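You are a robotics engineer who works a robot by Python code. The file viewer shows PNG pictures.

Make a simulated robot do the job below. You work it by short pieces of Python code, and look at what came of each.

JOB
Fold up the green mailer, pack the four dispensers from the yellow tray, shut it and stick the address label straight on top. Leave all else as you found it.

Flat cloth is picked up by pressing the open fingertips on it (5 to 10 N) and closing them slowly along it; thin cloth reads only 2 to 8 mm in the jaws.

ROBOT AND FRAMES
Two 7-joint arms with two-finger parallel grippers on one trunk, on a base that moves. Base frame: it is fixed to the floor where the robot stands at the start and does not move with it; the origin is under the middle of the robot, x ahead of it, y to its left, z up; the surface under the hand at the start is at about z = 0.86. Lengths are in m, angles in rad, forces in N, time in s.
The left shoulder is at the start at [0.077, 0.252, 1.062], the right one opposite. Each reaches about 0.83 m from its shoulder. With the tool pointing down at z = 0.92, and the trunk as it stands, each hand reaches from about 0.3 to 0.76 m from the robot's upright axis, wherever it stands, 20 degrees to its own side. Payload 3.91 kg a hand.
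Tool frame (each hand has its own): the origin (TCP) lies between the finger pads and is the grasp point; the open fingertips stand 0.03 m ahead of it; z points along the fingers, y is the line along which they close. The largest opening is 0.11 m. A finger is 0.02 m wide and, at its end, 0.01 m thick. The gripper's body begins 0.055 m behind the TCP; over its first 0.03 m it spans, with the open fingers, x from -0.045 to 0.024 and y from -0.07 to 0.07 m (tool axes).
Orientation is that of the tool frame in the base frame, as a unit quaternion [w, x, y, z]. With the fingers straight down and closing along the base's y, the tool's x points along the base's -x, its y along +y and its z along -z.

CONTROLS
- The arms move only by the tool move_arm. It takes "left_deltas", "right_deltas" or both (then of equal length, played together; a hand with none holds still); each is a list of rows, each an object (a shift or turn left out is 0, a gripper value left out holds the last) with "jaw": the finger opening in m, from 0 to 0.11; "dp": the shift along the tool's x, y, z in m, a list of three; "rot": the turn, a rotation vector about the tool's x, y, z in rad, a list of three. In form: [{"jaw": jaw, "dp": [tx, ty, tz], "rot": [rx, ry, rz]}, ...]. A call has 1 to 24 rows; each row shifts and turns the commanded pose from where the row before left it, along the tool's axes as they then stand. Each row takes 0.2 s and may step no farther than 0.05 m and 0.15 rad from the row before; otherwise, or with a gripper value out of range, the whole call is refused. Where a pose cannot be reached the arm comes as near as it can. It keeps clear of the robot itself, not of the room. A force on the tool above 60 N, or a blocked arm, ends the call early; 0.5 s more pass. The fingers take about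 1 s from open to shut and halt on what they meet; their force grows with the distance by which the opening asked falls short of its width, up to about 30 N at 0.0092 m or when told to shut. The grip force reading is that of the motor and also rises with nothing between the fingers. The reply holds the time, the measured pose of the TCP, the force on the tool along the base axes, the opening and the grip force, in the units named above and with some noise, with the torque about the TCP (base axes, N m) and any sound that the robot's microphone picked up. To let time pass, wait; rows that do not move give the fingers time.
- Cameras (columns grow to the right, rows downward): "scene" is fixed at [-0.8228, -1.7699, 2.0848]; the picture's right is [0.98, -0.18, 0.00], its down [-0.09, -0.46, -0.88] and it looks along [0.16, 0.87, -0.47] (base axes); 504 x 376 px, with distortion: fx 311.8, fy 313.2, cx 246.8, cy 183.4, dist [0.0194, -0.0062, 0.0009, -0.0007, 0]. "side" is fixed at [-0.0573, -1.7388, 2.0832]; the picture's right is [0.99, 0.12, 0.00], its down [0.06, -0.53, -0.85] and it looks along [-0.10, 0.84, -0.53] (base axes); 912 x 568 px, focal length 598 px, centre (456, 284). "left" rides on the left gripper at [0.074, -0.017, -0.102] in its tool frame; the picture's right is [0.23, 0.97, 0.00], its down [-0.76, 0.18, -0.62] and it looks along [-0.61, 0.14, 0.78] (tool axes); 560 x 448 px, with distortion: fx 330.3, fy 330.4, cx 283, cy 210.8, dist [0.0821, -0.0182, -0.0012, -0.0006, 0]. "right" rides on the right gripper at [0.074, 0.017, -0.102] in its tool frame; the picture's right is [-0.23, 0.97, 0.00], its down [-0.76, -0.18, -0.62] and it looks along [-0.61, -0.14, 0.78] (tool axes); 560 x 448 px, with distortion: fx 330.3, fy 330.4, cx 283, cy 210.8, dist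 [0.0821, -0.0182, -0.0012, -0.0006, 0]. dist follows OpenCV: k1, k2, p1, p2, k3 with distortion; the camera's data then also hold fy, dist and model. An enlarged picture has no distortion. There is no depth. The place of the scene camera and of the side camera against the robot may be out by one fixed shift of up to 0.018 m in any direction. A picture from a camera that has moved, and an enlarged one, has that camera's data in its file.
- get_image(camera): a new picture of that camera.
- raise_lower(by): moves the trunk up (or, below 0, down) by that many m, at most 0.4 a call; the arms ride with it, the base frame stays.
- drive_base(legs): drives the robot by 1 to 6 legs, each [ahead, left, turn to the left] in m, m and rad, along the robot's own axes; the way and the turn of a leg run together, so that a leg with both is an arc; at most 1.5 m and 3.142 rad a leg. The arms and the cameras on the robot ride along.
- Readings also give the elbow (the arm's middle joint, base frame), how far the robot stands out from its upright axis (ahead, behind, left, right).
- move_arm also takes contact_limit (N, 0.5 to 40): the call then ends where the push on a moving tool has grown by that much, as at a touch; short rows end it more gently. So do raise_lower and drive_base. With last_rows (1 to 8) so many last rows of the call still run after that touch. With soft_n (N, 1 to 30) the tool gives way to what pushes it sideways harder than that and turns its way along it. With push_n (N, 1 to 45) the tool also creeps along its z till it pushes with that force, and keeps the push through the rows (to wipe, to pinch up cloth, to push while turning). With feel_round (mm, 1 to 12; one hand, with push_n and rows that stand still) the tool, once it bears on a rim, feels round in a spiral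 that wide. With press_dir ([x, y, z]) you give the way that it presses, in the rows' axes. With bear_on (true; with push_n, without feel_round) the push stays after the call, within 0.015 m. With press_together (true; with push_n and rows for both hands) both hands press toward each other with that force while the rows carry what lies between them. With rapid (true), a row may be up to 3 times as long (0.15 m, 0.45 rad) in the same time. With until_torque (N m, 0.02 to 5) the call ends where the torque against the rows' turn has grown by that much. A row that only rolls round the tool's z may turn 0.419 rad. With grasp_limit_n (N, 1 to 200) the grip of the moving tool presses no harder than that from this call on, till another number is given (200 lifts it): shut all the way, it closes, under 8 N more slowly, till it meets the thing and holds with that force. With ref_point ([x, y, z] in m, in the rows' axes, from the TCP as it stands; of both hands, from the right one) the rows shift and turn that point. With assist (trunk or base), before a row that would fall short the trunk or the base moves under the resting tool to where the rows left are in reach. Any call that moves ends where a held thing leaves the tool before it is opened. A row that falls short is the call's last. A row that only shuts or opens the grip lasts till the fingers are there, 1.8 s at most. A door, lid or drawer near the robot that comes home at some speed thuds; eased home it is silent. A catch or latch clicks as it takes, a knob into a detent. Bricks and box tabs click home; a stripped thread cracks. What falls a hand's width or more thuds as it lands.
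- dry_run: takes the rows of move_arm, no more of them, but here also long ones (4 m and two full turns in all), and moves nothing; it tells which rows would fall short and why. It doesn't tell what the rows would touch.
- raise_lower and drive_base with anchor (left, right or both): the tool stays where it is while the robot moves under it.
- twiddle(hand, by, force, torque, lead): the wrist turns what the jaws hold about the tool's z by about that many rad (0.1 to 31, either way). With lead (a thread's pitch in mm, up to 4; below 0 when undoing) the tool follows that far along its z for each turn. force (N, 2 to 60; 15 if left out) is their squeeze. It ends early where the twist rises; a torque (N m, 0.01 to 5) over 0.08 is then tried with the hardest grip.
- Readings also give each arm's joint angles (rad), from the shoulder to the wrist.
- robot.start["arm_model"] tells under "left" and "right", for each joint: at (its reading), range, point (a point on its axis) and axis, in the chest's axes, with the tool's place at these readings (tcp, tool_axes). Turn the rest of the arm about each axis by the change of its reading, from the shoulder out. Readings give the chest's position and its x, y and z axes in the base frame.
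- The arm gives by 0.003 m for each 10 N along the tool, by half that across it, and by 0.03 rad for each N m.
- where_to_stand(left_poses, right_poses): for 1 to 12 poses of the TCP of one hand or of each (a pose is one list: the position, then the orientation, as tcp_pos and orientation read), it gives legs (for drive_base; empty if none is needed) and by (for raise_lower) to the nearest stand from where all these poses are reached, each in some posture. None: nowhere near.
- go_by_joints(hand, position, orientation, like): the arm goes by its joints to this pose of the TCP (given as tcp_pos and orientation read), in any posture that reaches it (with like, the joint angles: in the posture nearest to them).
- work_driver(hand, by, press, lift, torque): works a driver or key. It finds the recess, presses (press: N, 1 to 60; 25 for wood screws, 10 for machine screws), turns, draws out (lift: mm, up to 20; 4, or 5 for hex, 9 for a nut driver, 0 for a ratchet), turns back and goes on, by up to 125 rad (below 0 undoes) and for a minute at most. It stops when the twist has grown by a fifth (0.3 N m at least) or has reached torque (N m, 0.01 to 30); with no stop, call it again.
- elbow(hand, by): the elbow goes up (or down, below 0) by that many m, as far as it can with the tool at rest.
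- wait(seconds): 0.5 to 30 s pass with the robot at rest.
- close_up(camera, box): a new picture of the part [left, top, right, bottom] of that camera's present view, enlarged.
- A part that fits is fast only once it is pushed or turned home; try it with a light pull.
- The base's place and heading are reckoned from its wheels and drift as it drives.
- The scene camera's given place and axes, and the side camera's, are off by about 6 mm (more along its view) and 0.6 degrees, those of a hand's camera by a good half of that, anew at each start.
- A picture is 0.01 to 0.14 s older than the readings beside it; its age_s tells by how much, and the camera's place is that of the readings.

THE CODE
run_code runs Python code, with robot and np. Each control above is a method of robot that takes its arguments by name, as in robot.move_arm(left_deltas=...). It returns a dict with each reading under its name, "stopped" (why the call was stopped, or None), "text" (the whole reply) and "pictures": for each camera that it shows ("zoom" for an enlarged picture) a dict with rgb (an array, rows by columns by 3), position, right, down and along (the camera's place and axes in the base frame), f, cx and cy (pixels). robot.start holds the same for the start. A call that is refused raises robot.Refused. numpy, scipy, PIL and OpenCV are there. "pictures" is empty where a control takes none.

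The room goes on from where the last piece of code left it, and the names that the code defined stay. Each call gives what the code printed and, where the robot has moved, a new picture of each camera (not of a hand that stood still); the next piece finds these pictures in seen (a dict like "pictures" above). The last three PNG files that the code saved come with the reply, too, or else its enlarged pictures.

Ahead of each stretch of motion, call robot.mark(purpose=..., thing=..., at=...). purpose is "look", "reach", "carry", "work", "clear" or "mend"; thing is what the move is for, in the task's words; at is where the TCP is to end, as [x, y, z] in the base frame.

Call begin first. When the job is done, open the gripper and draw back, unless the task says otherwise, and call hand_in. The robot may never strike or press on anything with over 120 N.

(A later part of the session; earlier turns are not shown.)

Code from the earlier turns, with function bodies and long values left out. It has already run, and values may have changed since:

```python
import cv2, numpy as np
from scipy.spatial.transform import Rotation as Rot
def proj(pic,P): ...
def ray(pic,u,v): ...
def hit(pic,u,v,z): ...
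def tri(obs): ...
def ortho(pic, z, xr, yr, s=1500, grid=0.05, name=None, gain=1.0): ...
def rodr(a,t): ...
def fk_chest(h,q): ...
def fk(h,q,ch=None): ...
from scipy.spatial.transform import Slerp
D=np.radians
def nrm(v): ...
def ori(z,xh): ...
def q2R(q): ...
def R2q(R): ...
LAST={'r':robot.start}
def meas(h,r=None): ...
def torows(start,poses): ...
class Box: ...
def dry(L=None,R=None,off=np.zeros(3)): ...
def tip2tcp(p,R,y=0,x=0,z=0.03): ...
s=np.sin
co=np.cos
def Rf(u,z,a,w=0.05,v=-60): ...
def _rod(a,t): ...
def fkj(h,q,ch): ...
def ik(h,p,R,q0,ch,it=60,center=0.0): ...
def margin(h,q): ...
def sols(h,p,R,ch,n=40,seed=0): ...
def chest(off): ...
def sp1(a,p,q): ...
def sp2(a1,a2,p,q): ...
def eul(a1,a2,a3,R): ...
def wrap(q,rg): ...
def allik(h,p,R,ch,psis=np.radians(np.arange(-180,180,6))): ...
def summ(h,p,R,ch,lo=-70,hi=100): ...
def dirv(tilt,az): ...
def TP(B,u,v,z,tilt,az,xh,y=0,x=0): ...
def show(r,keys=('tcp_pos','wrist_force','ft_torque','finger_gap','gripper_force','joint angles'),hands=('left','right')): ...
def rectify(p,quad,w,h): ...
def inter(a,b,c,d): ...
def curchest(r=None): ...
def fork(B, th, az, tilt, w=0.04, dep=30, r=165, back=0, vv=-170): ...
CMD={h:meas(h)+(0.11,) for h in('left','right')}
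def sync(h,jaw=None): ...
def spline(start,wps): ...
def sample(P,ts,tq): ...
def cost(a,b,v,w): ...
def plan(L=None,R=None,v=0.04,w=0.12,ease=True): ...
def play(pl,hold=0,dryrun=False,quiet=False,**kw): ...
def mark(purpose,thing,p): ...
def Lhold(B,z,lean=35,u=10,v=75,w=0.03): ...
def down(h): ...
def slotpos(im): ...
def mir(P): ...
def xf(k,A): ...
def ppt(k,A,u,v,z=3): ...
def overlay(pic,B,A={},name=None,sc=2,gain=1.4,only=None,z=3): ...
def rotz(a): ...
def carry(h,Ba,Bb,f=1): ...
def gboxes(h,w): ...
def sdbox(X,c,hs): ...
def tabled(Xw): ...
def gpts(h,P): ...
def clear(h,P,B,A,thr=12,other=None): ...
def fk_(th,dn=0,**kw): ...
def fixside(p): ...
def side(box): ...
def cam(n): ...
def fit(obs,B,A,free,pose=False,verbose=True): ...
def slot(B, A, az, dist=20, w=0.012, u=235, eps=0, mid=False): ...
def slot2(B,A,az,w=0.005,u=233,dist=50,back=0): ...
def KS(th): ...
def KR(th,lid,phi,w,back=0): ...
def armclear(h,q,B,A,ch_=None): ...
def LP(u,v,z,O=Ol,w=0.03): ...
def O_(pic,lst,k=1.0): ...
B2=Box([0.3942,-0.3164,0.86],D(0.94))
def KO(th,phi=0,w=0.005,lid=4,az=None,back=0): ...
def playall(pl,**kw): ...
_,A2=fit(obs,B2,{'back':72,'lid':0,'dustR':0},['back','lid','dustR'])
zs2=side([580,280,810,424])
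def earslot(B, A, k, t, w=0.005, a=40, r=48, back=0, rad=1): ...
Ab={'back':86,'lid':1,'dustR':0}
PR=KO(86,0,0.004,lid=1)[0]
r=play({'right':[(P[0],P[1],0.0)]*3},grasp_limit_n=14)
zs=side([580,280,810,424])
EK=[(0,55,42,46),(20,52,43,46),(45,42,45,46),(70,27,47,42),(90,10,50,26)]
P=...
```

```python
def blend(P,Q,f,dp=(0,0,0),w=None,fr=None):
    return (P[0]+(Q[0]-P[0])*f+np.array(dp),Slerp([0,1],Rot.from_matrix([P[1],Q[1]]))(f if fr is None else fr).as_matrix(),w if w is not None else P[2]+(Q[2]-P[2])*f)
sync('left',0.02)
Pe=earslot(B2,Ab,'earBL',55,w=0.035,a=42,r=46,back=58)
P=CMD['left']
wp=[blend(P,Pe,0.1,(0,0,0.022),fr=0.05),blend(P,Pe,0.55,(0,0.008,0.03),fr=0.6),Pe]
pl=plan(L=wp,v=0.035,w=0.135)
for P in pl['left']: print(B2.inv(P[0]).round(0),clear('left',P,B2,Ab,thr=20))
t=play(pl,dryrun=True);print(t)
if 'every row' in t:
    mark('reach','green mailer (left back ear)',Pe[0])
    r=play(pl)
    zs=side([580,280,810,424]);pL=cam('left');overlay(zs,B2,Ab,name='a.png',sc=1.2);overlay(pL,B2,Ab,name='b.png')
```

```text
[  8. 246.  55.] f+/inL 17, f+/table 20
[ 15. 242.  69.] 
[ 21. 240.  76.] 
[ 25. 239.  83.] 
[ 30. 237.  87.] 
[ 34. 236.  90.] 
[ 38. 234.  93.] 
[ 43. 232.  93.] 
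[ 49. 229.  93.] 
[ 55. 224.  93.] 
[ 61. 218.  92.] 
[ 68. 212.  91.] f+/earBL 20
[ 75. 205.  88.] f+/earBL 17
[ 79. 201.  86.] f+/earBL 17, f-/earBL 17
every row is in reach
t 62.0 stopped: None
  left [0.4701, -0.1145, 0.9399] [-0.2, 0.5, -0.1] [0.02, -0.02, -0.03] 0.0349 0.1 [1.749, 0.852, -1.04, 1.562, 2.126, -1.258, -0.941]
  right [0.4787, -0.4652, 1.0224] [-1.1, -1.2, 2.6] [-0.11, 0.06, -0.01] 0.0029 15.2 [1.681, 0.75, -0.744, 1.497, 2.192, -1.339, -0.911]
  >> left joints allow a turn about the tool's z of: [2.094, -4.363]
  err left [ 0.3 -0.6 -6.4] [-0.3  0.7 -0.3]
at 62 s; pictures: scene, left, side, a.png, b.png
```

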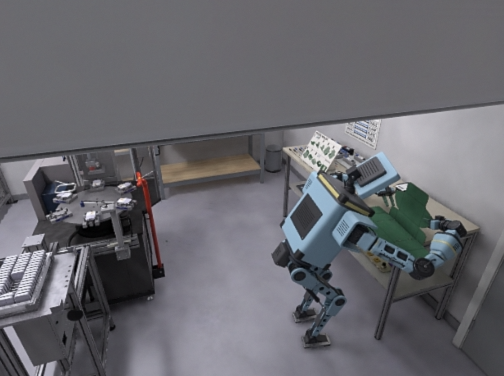

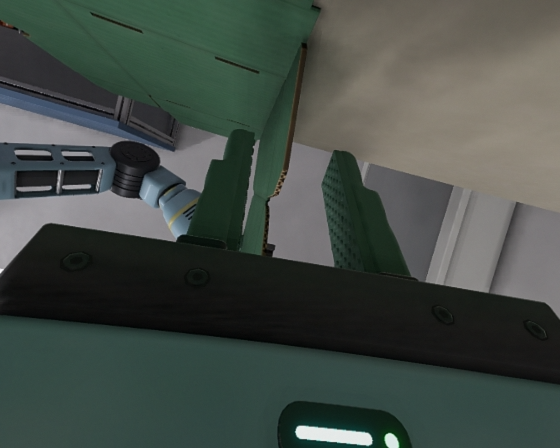

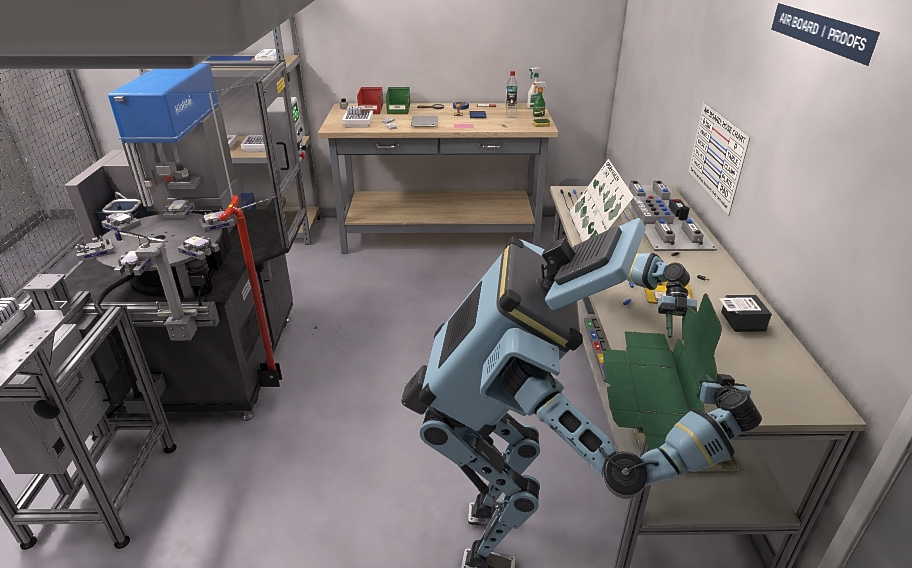

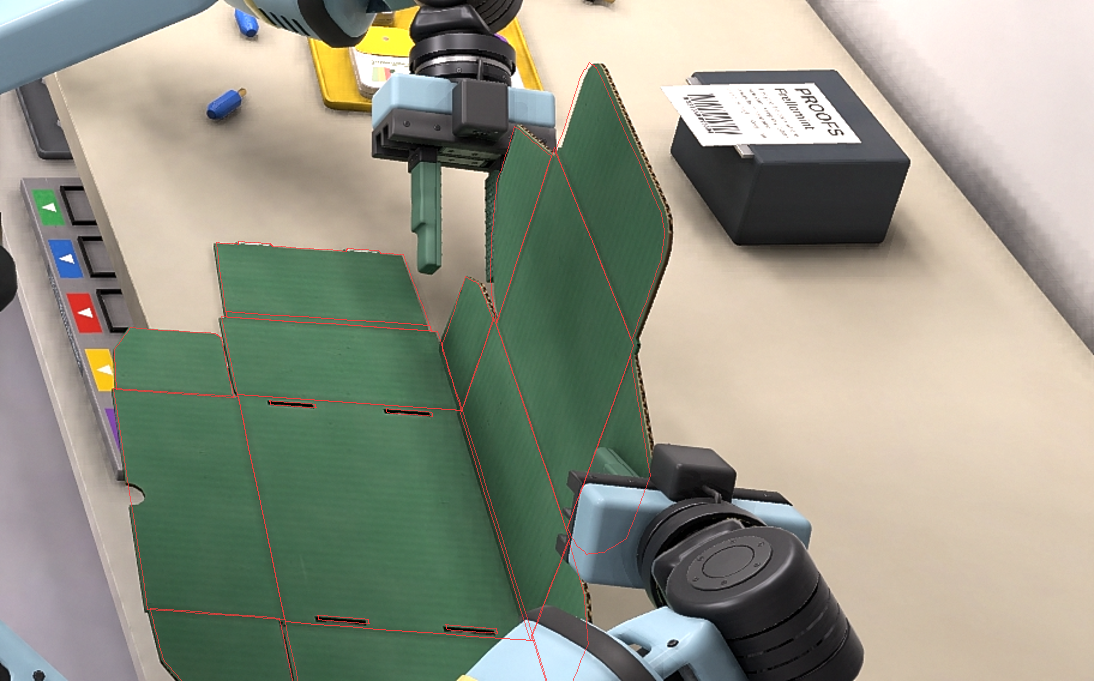

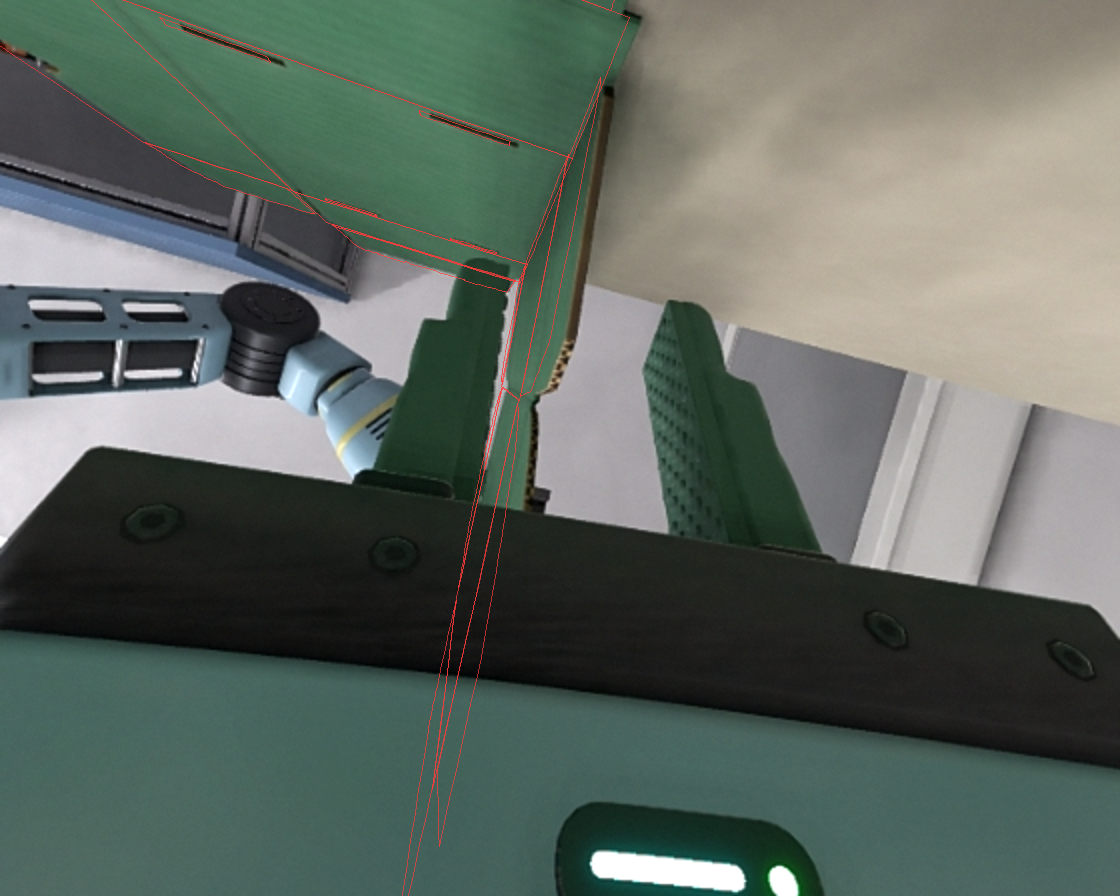

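```python
sync('left',0.035)
wp=[earslot(B2,Ab,'earBL',55,w=0.022,a=42,r=46,back=20),earslot(B2,Ab,'earBL',55,w=0.010,a=42,r=46)]
for phi,t,a,r_ in [(8,54,42,46),(20,52,43,46),(45,42,45,46),(70,27,46,42),(90,10,47,28)]:
    wp.append(earslot(B2,dict(Ab,earBL=phi),'earBL',t,w=0.0062,a=a,r=r_))
pl=plan(L=wp,v=0.022,w=0.12);t=play(pl,dryrun=True);print(len(pl['left']),t)
if 'every row' in t:
    mark('work','green mailer (fold left back ear in)',wp[-1][0])
    r=play(pl,hold=2);print(r.get('left_mean force'),r.get('right_mean force'))
    A=dict(Ab,earBL=90)
    zs=side([580,280,810,424]);pL=cam('left');overlay(zs,B2,A,name='a.png',sc=1.2);overlay(pL,B2,A,name='b.png')
```

```text
19 every row is in reach
t 66.3 stopped: None
  left [0.4191, -0.2126, 0.902] [-0.2, 1.4, -0.8] [-0.07, -0.02, -0.02] 0.0061 0.4 [2.035, 0.438, -1.353, 1.787, 1.414, -1.742, 1.335]
  right [0.4788, -0.4656, 1.0224] [0.1, -1.0, 3.1] [0.01, 0.05, 0.02] 0.0029 15.3 [1.684, 0.752, -0.742, 1.497, 2.192, -1.339, -0.908]
  >> left joints allow a turn about the tool's z of: [4.363, -1.745]
  err left [-0.4 -0.1 -0.7] [0.3 0.  0.2]
[-0.39, 1.07, -0.05] [0.6, -1.4, 4.2]
at 66 s; pictures: scene, left, side, a.png, b.png
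```

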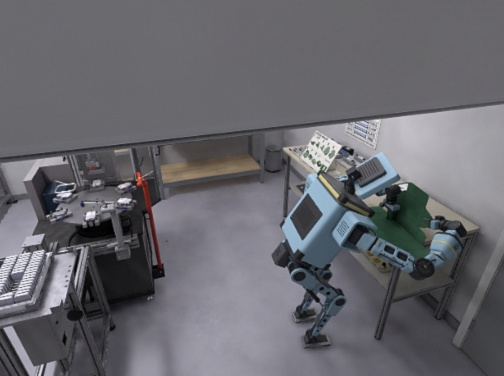

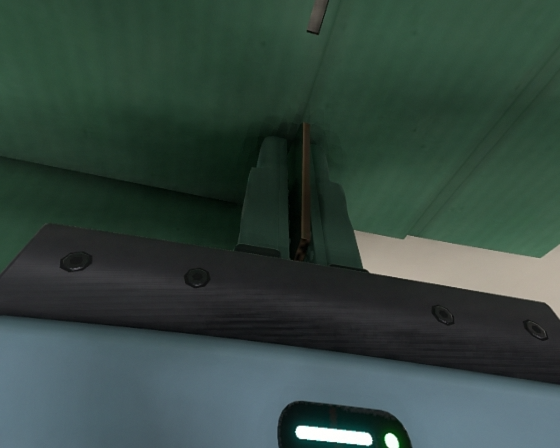

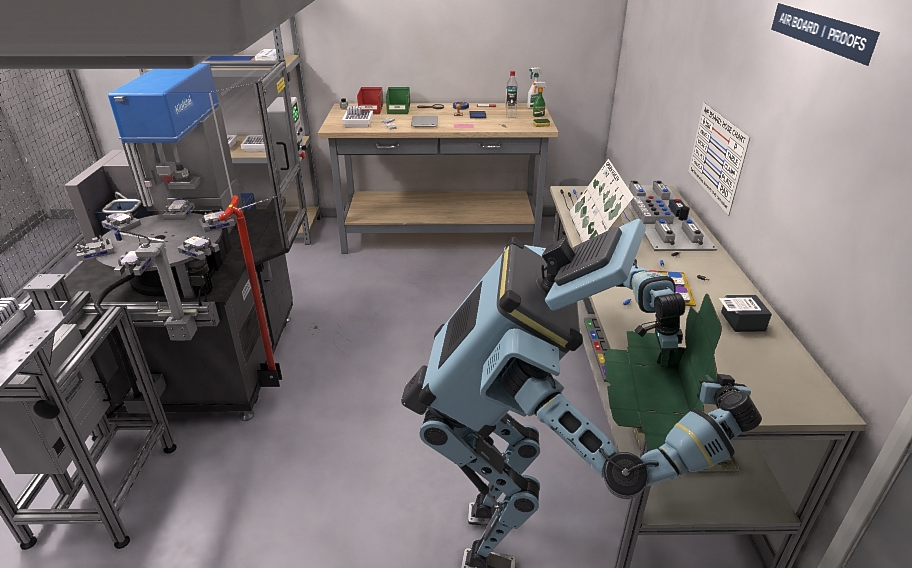

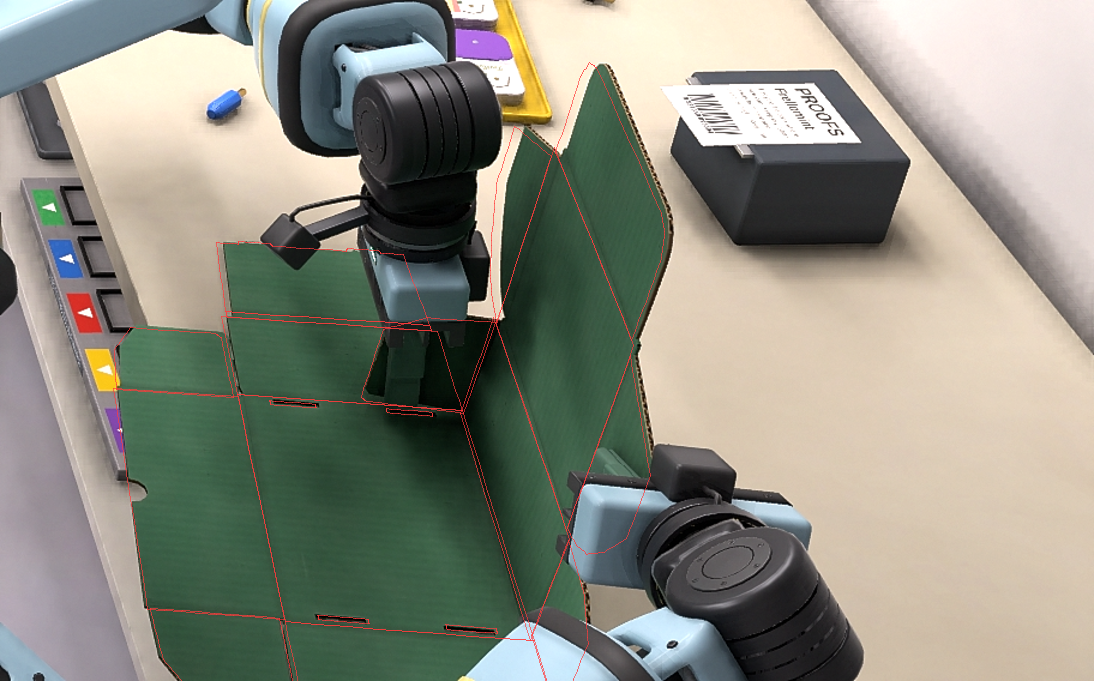

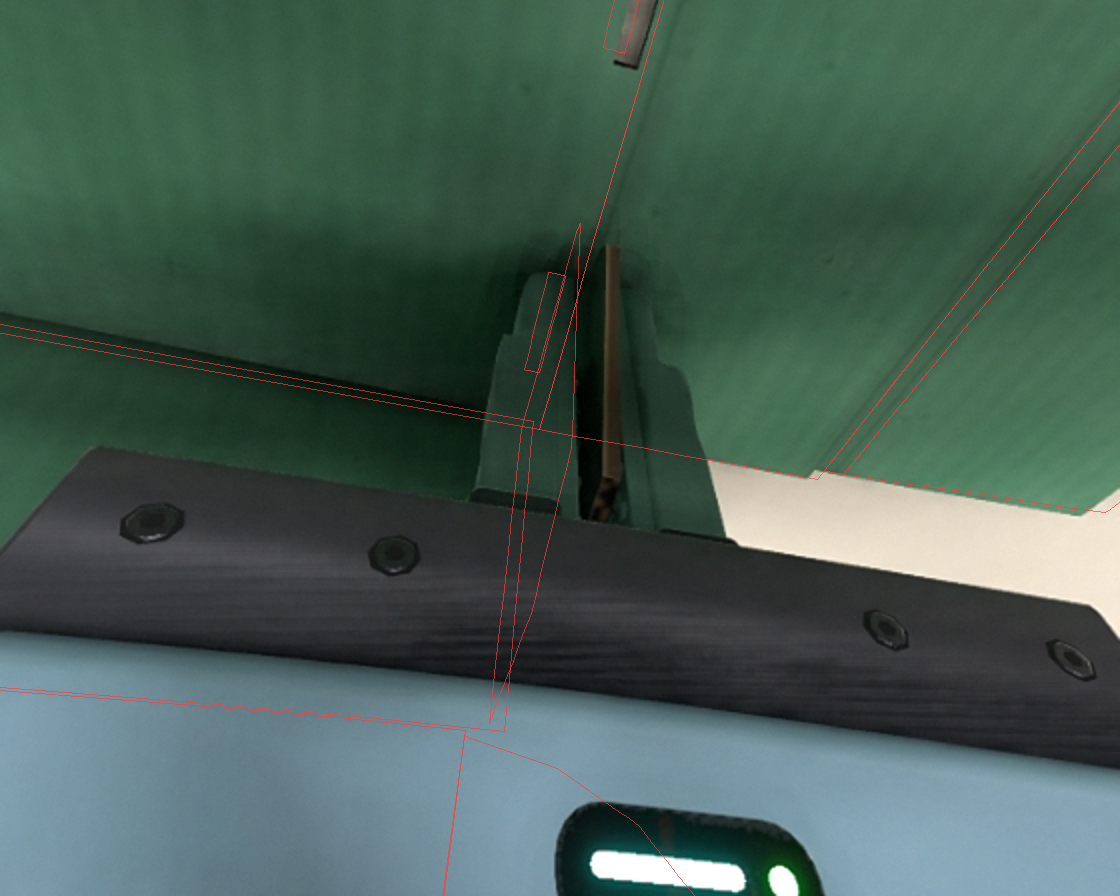

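```python
P=CMD['left']
mark('work','green mailer (hold it by the left back ear)',P[0]-[0,0,0.008])
r=play(plan(L=[(P[0]-[0,0,0.014],P[1],0.0062)],v=0.003,ease=False),contact_limit=5)
p,R=meas('left');print('tip',B2.inv(p+R@[0.01,0,0.03]))
P=CMD['left'];r=play({'left':[(P[0],P[1],0.0)]*2},grasp_limit_n=200)
pL=cam('left');zs=side([580,280,810,424])
obs=O_(zs,[('base',(-73,107,3),(239,396)),('base',(-73,-107,3),(285,622)),('base',(-52.5,-101,3),(318,619)),('base',(52.5,-101,3),(496,631)),('base',(-52.5,101,3),(272,402)),('inL',(-65.5,278.5,3),(222,243))],1/1.2)
overlay(zs,B2,A,name='a.png',sc=1.2)
```

```text
t 67.8 stopped: stopped in row 5 (left hand): the force on the tool changed by as much as was asked; the commanded pose now lies on the row's line, as far along as the tool got
  left [0.4203, -0.2125, 0.8929] [-0.3, 1.0, 1.5] [-0.05, 0.01, -0.03] 0.0061 1.1 [2.019, 0.44, -1.356, 1.791, 1.398, -1.731, 1.333]
  right [0.4785, -0.4655, 1.0224] [-0.7, 0.6, 1.0] [0.12, 0.07, -0.05] 0.0029 15.4 [1.684, 0.752, -0.742, 1.499, 2.192, -1.34, -0.906]
  >> left joints allow a turn about the tool's z of: [4.363, -1.745] | stopped in row 5 (left hand): the force on the tool changed by as much as was asked; the commanded pose now lies on the row's line, as far along as the tool got
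  err left [ 0.8 -0.   4.2] [ 0.2  0.  -0. ]
tip [ 20.9705 103.557    2.0239]
t 68.6 stopped: None
  left [0.4193, -0.2129, 0.8929] [0.2, -2.6, 1.8] [-0.03, -0.03, -0.18] 0.0023 30.0 [2.021, 0.436, -1.356, 1.787, 1.398, -1.731, 1.326]
  right [0.4792, -0.4638, 1.0249] [-1.5, 3.4, 0.5] [-0.02, 0.07, 0.01] 0.0029 15.1 [1.684, 0.749, -0.742, 1.497, 2.192, -1.34, -0.908]
  >> left joints allow a turn about the tool's z of: [4.363, -1.745]
  err left [-1.  -0.4  0. ] [-0.1 -0.1 -0.3]
at 69 s; pictures: scene, left, side, a.png
```

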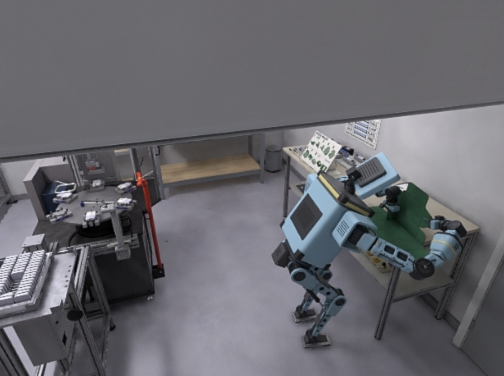

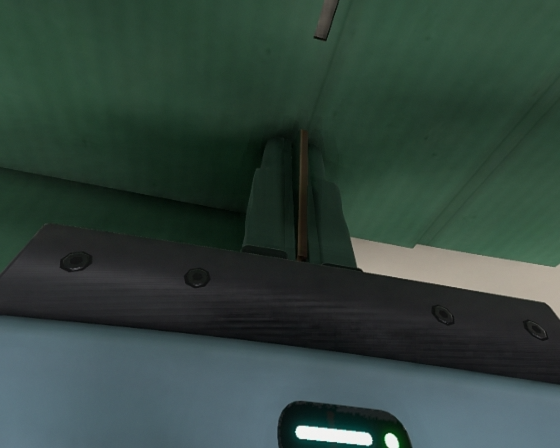

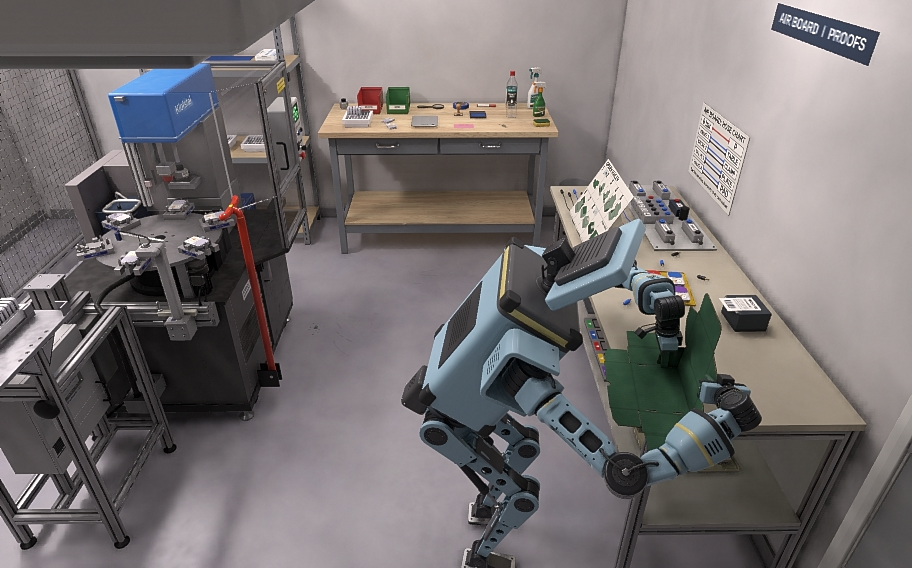

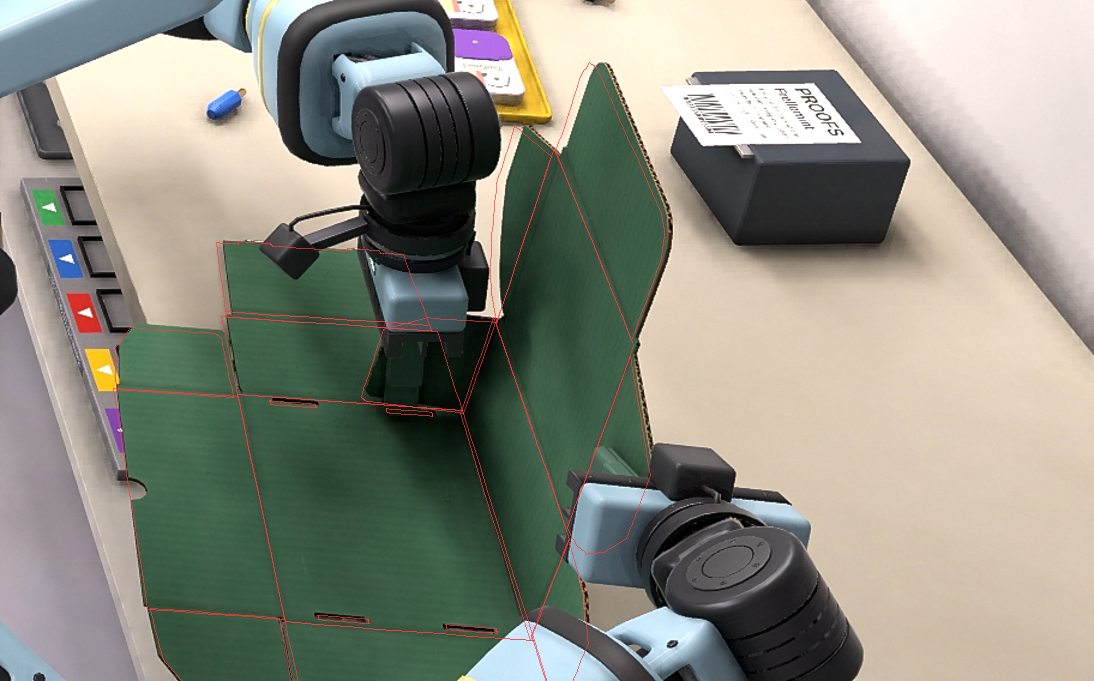

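```python
dl=np.array([0.028,0.015,0])
PL,PRr=CMD['left'],CMD['right']
mark('carry','green mailer',PL[0]+dl)
r=play(plan(L=[(PL[0]+dl,PL[1],0.0)],R=[(PRr[0]+dl,PRr[1],0.0)],v=0.012))
mark('work','green mailer (hold it down)',PL[0]+dl)
r=play({'left':[CMD['left']]*4},push_n=20,press_dir=down('left'),bear_on=True)
B3=Box(B2.c+dl+[0.001,0.002,0],B2.yaw-D(0.4))
zs=side([580,280,810,424]);overlay(zs,B3,A,name='a.png',sc=1.2);pL=cam('left');overlay(pL,B3,A,name='b.png')
```

```text
t 69.8 stopped: None
  left [0.4473, -0.1993, 0.8946] [-0.2, -2.2, 1.9] [-0.04, 0.14, -0.2] 0.0023 29.7 [2.023, 0.445, -1.351, 1.693, 1.389, -1.719, 1.223]
  right [0.5073, -0.4503, 1.0239] [-1.7, 2.5, 3.0] [0.05, 0.15, 0.05] 0.0029 15.6 [1.737, 0.654, -0.764, 1.361, 2.159, -1.372, -0.939]
  >> left joints allow a turn about the tool's z of: [4.189, -1.745] | right joints allow a turn about the tool's z of: [4.363, -2.094]
  err left [-1.  -1.8  1.7] [-0.1 -0.  -0.3]
  err right [-0.2  1.6  2.1] [0.1 0.3 0.3]
t 71.0 stopped: None
  left [0.4471, -0.1993, 0.8942] [-0.5, -1.0, 21.2] [0.16, 0.18, -0.21] 0.0023 30.1 [2.018, 0.447, -1.349, 1.695, 1.381, -1.716, 1.223]
  right [0.5064, -0.4488, 1.0239] [0.8, 3.5, 1.4] [-0.02, 0.08, 0.01] 0.0029 15.4 [1.737, 0.654, -0.764, 1.361, 2.157, -1.368, -0.941]
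  >> left joints allow a turn about the tool's z of: [4.189, -1.745]
  err left [-1.2 -1.8  1.3] [-0.2 -0.5 -0.4]
at 71 s; pictures: scene, right, left, side, a.png, b.png
```

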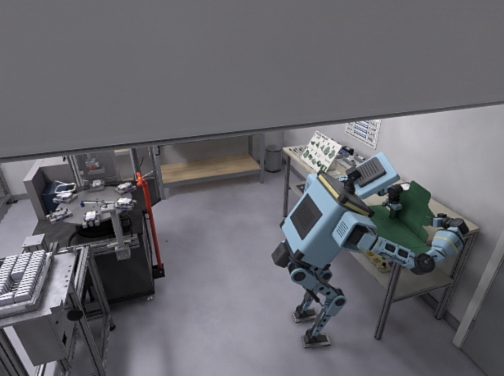

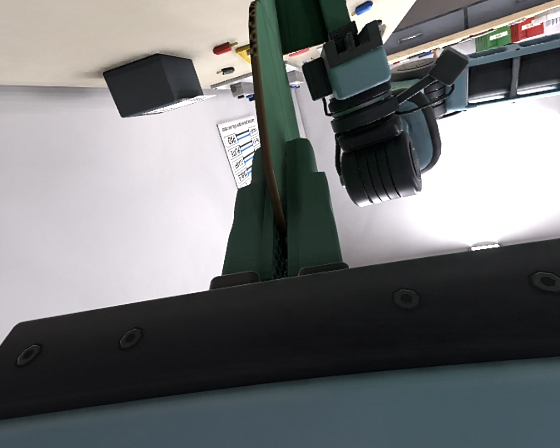

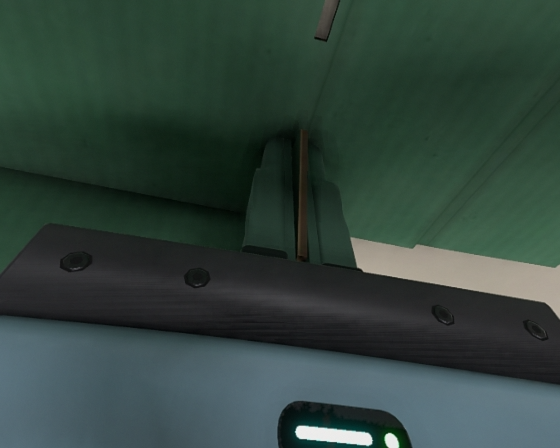

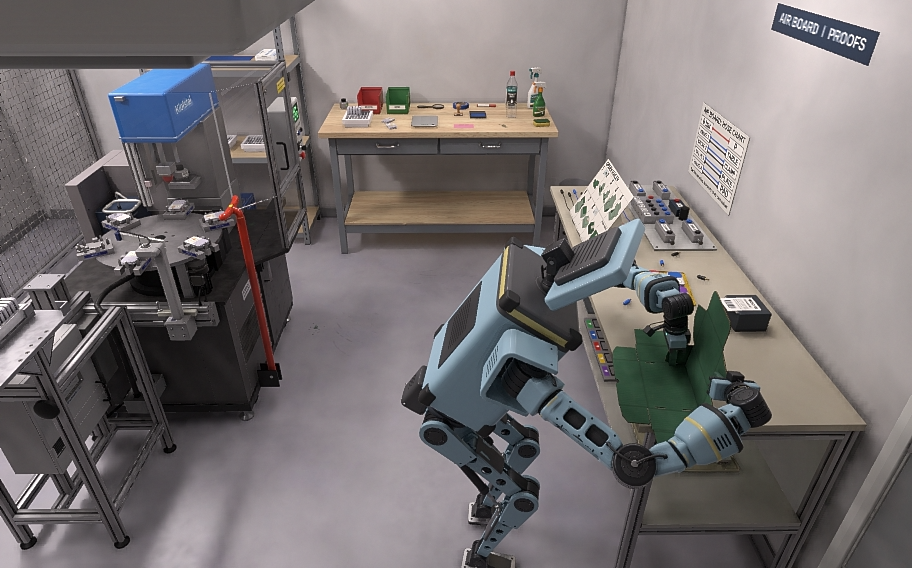

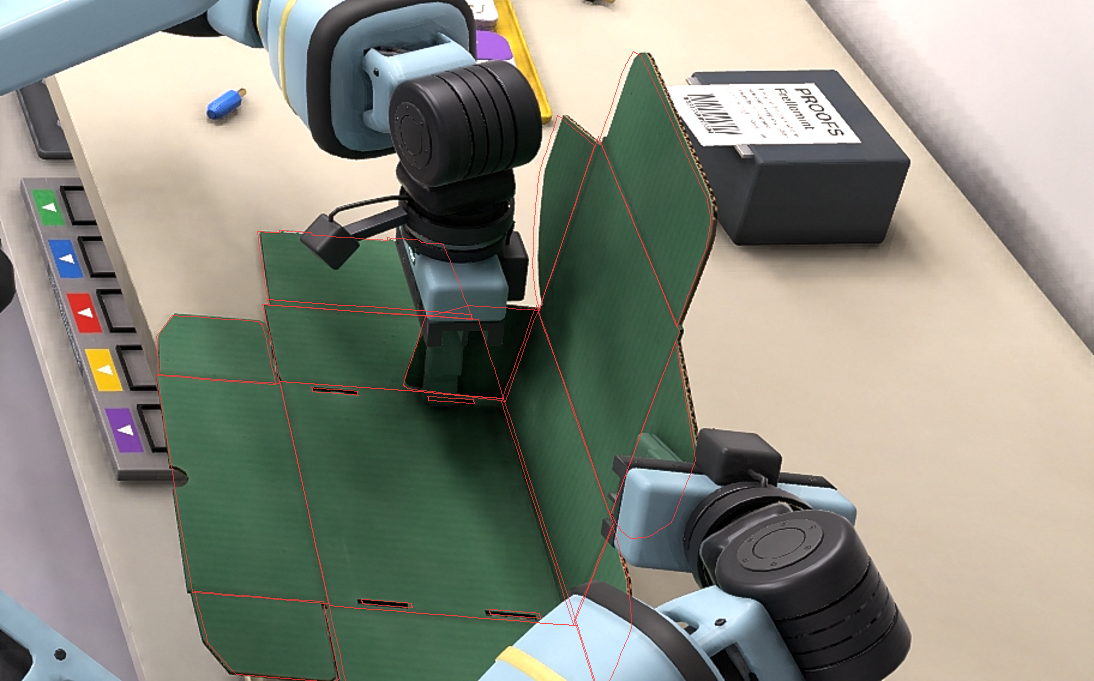

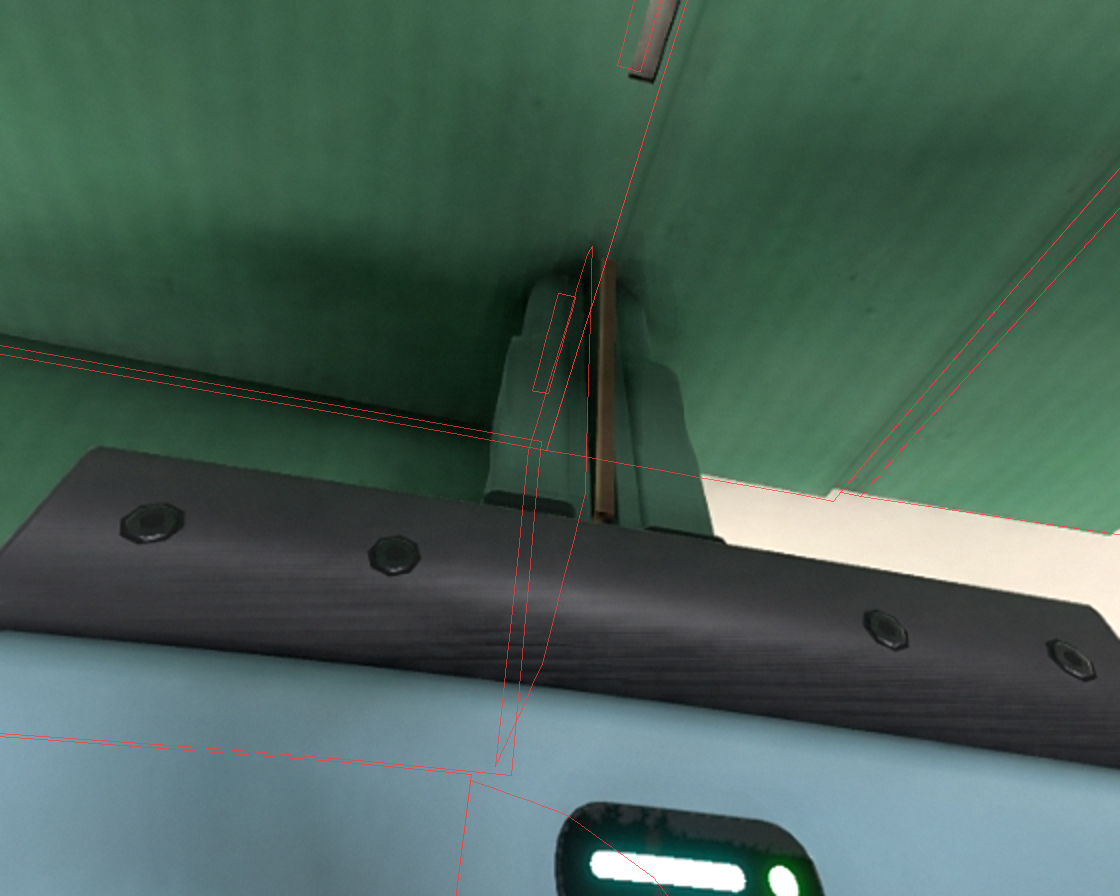

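```python
B3=Box([B3.c[0],B3.c[1],0.8595],B3.yaw)
def push(B,k,A,u,v,O,w=0.0,gap=0,zf=0,ys=None):
    # fingertip on panel k at flat-blank point (u,v), from its outer side (zf=0) or its inner side (zf=3); O in box axes
    R,t=xf(k,A);C=R@np.array([u,v,zf])+t;p=R[:,2]*(1 if zf==0 else -1)
    y0,y1=(-10-w*500,10+w*500) if ys is None else sorted((ys*w*500,ys*(w*500+10)))
    cor=np.array([[a,b,30] for a in(-10,10) for b in(y0,y1)])@O.T;cen=cor.mean(0)
    sup=((cor-cen)@p).max()
    return (B.P(*(C-p*(sup+gap)-cen)),B.R@O,w)
def Ob(tilt,az,xh): return ori(dirv(tilt,az),xh)
A3={'back':86,'lid':1,'earBL':90,'dustR':0}
def EB(phi,gap=0):
    tilt=np.interp(phi,[0,60,145],[56,54,48]);az=np.interp(phi,[0,45,100,145],[92,86,68,48])
    Aa=dict(A3,earBR=phi);return push(B3,'earBR',Aa,73+np.interp(phi,[0,145],[47,44]),-103.5-50,Ob(tilt,az,[0,0,-1]),gap=gap),Aa
q=np.array(LAST['r']['right_joint angles']);Lc=meas('left')+(0.003,)
for phi in (0,20,45,70,95,120,145):
    P,Aa=EB(phi);q,e,pts=ik('right',P[0],P[1],q,curchest())
    print(phi,B3.inv(P[0]).round(0),clear('right',P,B3,Aa,thr=16,other=Lc),'|',q.round(2),armclear('right',q,B3,Aa))
sync('right',0.0);P=CMD['right']
w1=(P[0],P[1],0.02);w2=(P[0]-P[1][:,2]*0.058+[0.002,0,0],P[1],0.028)
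Pg=EB(0,gap=9)[0];w3=blend(w2,Pg,0.55,(0.004,-0.028,0),w=0.008)
pl=plan(R=[w1,w2,w3,Pg],v=0.035)
for P in pl['right']: print(B3.inv(P[0]).round(0),P[2].round(3),clear('right',P,B3,A3,thr=12))
```

```text
0 [  89. -178.   64.] f+/earBR -5, f-/earBR 10 | [ 1.68  0.68 -0.86  1.31  2.   -1.42 -1.11] 
20 [  71. -180.   65.] f+/earBR 0, f-/earBR 10 | [ 1.64  0.75 -0.86  1.45  1.98 -1.35 -1.02] 
45 [  49. -173.   67.] f+/earBR 0, f-/earBR 8 | [ 1.61  0.82 -0.86  1.62  1.95 -1.26 -0.9 ] 
70 [  28. -155.   68.] body/dustR 14, f+/earBR 1, f-/earBR 5 | [ 1.59  0.89 -0.89  1.82  1.82 -1.1  -0.65] 
95 [  17. -131.   69.] body/dustR 3, f+/earBR 0, f-/earBR 3 | [ 1.62  0.9  -0.95  1.96  1.62 -1.01 -0.33] 
120 [  17. -105.   69.] body/dustR 10, f+/earBR 0, f-/earBR 0 | [ 1.67  0.85 -1.03  2.05  1.33 -1.    0.06] 
145 [ 25. -85.  68.] body/dustR 11, f+/earBR 3, f-/earBR 0 | [ 1.71  0.76 -1.07  2.09  1.08 -1.1   0.4 ] 
[  82. -150.  164.] 0.01 f+/dustR 5, f-/dustR 2
[  82. -160.  168.] 0.022 f+/dustR 11, f-/dustR 8
[  85. -199.  183.] 0.027 f+/dustR 12
[  89. -211.  172.] 0.021 f+/dustR 10
[  95. -217.  132.] 0.012 
[  97. -214.  102.] 0.006 
[  98. -193.   76.] 0.002 f+/earBR 7
[  98. -178.   64.] 0.0 f+/earBR 4
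at 71 s; pictures: none, as the robot has not moved
```

```python
def EB(phi,gap=0):
    tilt=np.interp(phi,[0,60,100,145],[56,57,56,50]);az=np.interp(phi,[0,45,95,145],[95,84,62,46])
    Aa=dict(A3,earBR=phi);return push(B3,'earBR',Aa,73+np.interp(phi,[0,145],[46,43]),-103.5-50,Ob(tilt,az,[0,0,-1]),gap=gap),Aa
for phi in (0,20,45,70,95,120,145):
    P,Aa=EB(phi);print(phi,clear('right',P,B3,Aa,thr=16,other=Lc))
P=CMD['right'];Pg=EB(0,gap=11)[0];w3=blend(w2,Pg,0.55,(0.004,-0.028,0),w=0.006)
mark('reach','green mailer (right back ear)',Pg[0])
r=play(plan(R=[w1,w2,w3,Pg],v=0.035))
sync('right',0.0)
wp=[EB(p_)[0] for p_ in (10,30,50,72,95,120,145)]
mark('work','green mailer (fold right back ear in)',wp[-1][0])
r=play(plan(R=wp,v=0.022,w=0.12),hold=2);print(r.get('right_mean force'),r.get('left_mean force'))
zs=side([580,280,810,424]);pr=cam('right');overlay(zs,B3,EB(145)[1],name='a.png',sc=1.2);overlay(pr,B3,EB(145)[1],name='b.png')
```

```text
0 f+/earBR -4, f-/earBR 10
20 f+/earBR 0, f-/earBR 10
45 f+/earBR 0, f-/earBR 8
70 f+/earBR 1, f-/earBR 6
95 f+/earBR 1, f-/earBR 4
120 f+/earBR 1, f-/earBR 1
145 body/dustR 15, f+/earBR 3, f-/earBR 1
t 73.6 stopped: None
  left [0.4472, -0.1993, 0.8942] [-0.3, 1.0, 19.6] [0.1, 0.21, -0.18] 0.0023 30.0 [2.019, 0.447, -1.347, 1.695, 1.382, -1.717, 1.223]
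  right [0.5269, -0.4773, 0.9231] [0.0, 0.0, 0.6] [-0.02, -0.01, -0.03] 0.0 2.2 [1.728, 0.627, -0.88, 1.192, 2.007, -1.491, -1.19]
  >> right joints allow a turn about the tool's z of: [4.363, -1.745]
  err right [ 0.2 -0.6  1.1] [-0.3  0.2 -0. ]
t 76.2 stopped: None
  left [0.4472, -0.1992, 0.8942] [-0.4, -0.2, 21.1] [0.07, 0.16, -0.21] 0.0023 29.7 [2.018, 0.449, -1.347, 1.695, 1.381, -1.716, 1.222]
  right [0.447, -0.3858, 0.9259] [-1.4, 0.0, -1.0] [-0.04, 0.06, 0.0] 0.0 1.4 [1.634, 0.756, -1.012, 2.121, 1.005, -1.112, 0.433]
  >> right joints allow a turn about the tool's z of: [3.491, -4.887]
  err right [-0.9 -2.2  0.2] [ 0.1 -0.2 -0. ]
[-1.01, -0.53, -0.59] [-1.06, 0.24, 20.91]
at 76 s; pictures: scene, right, side, a.png, b.png
```

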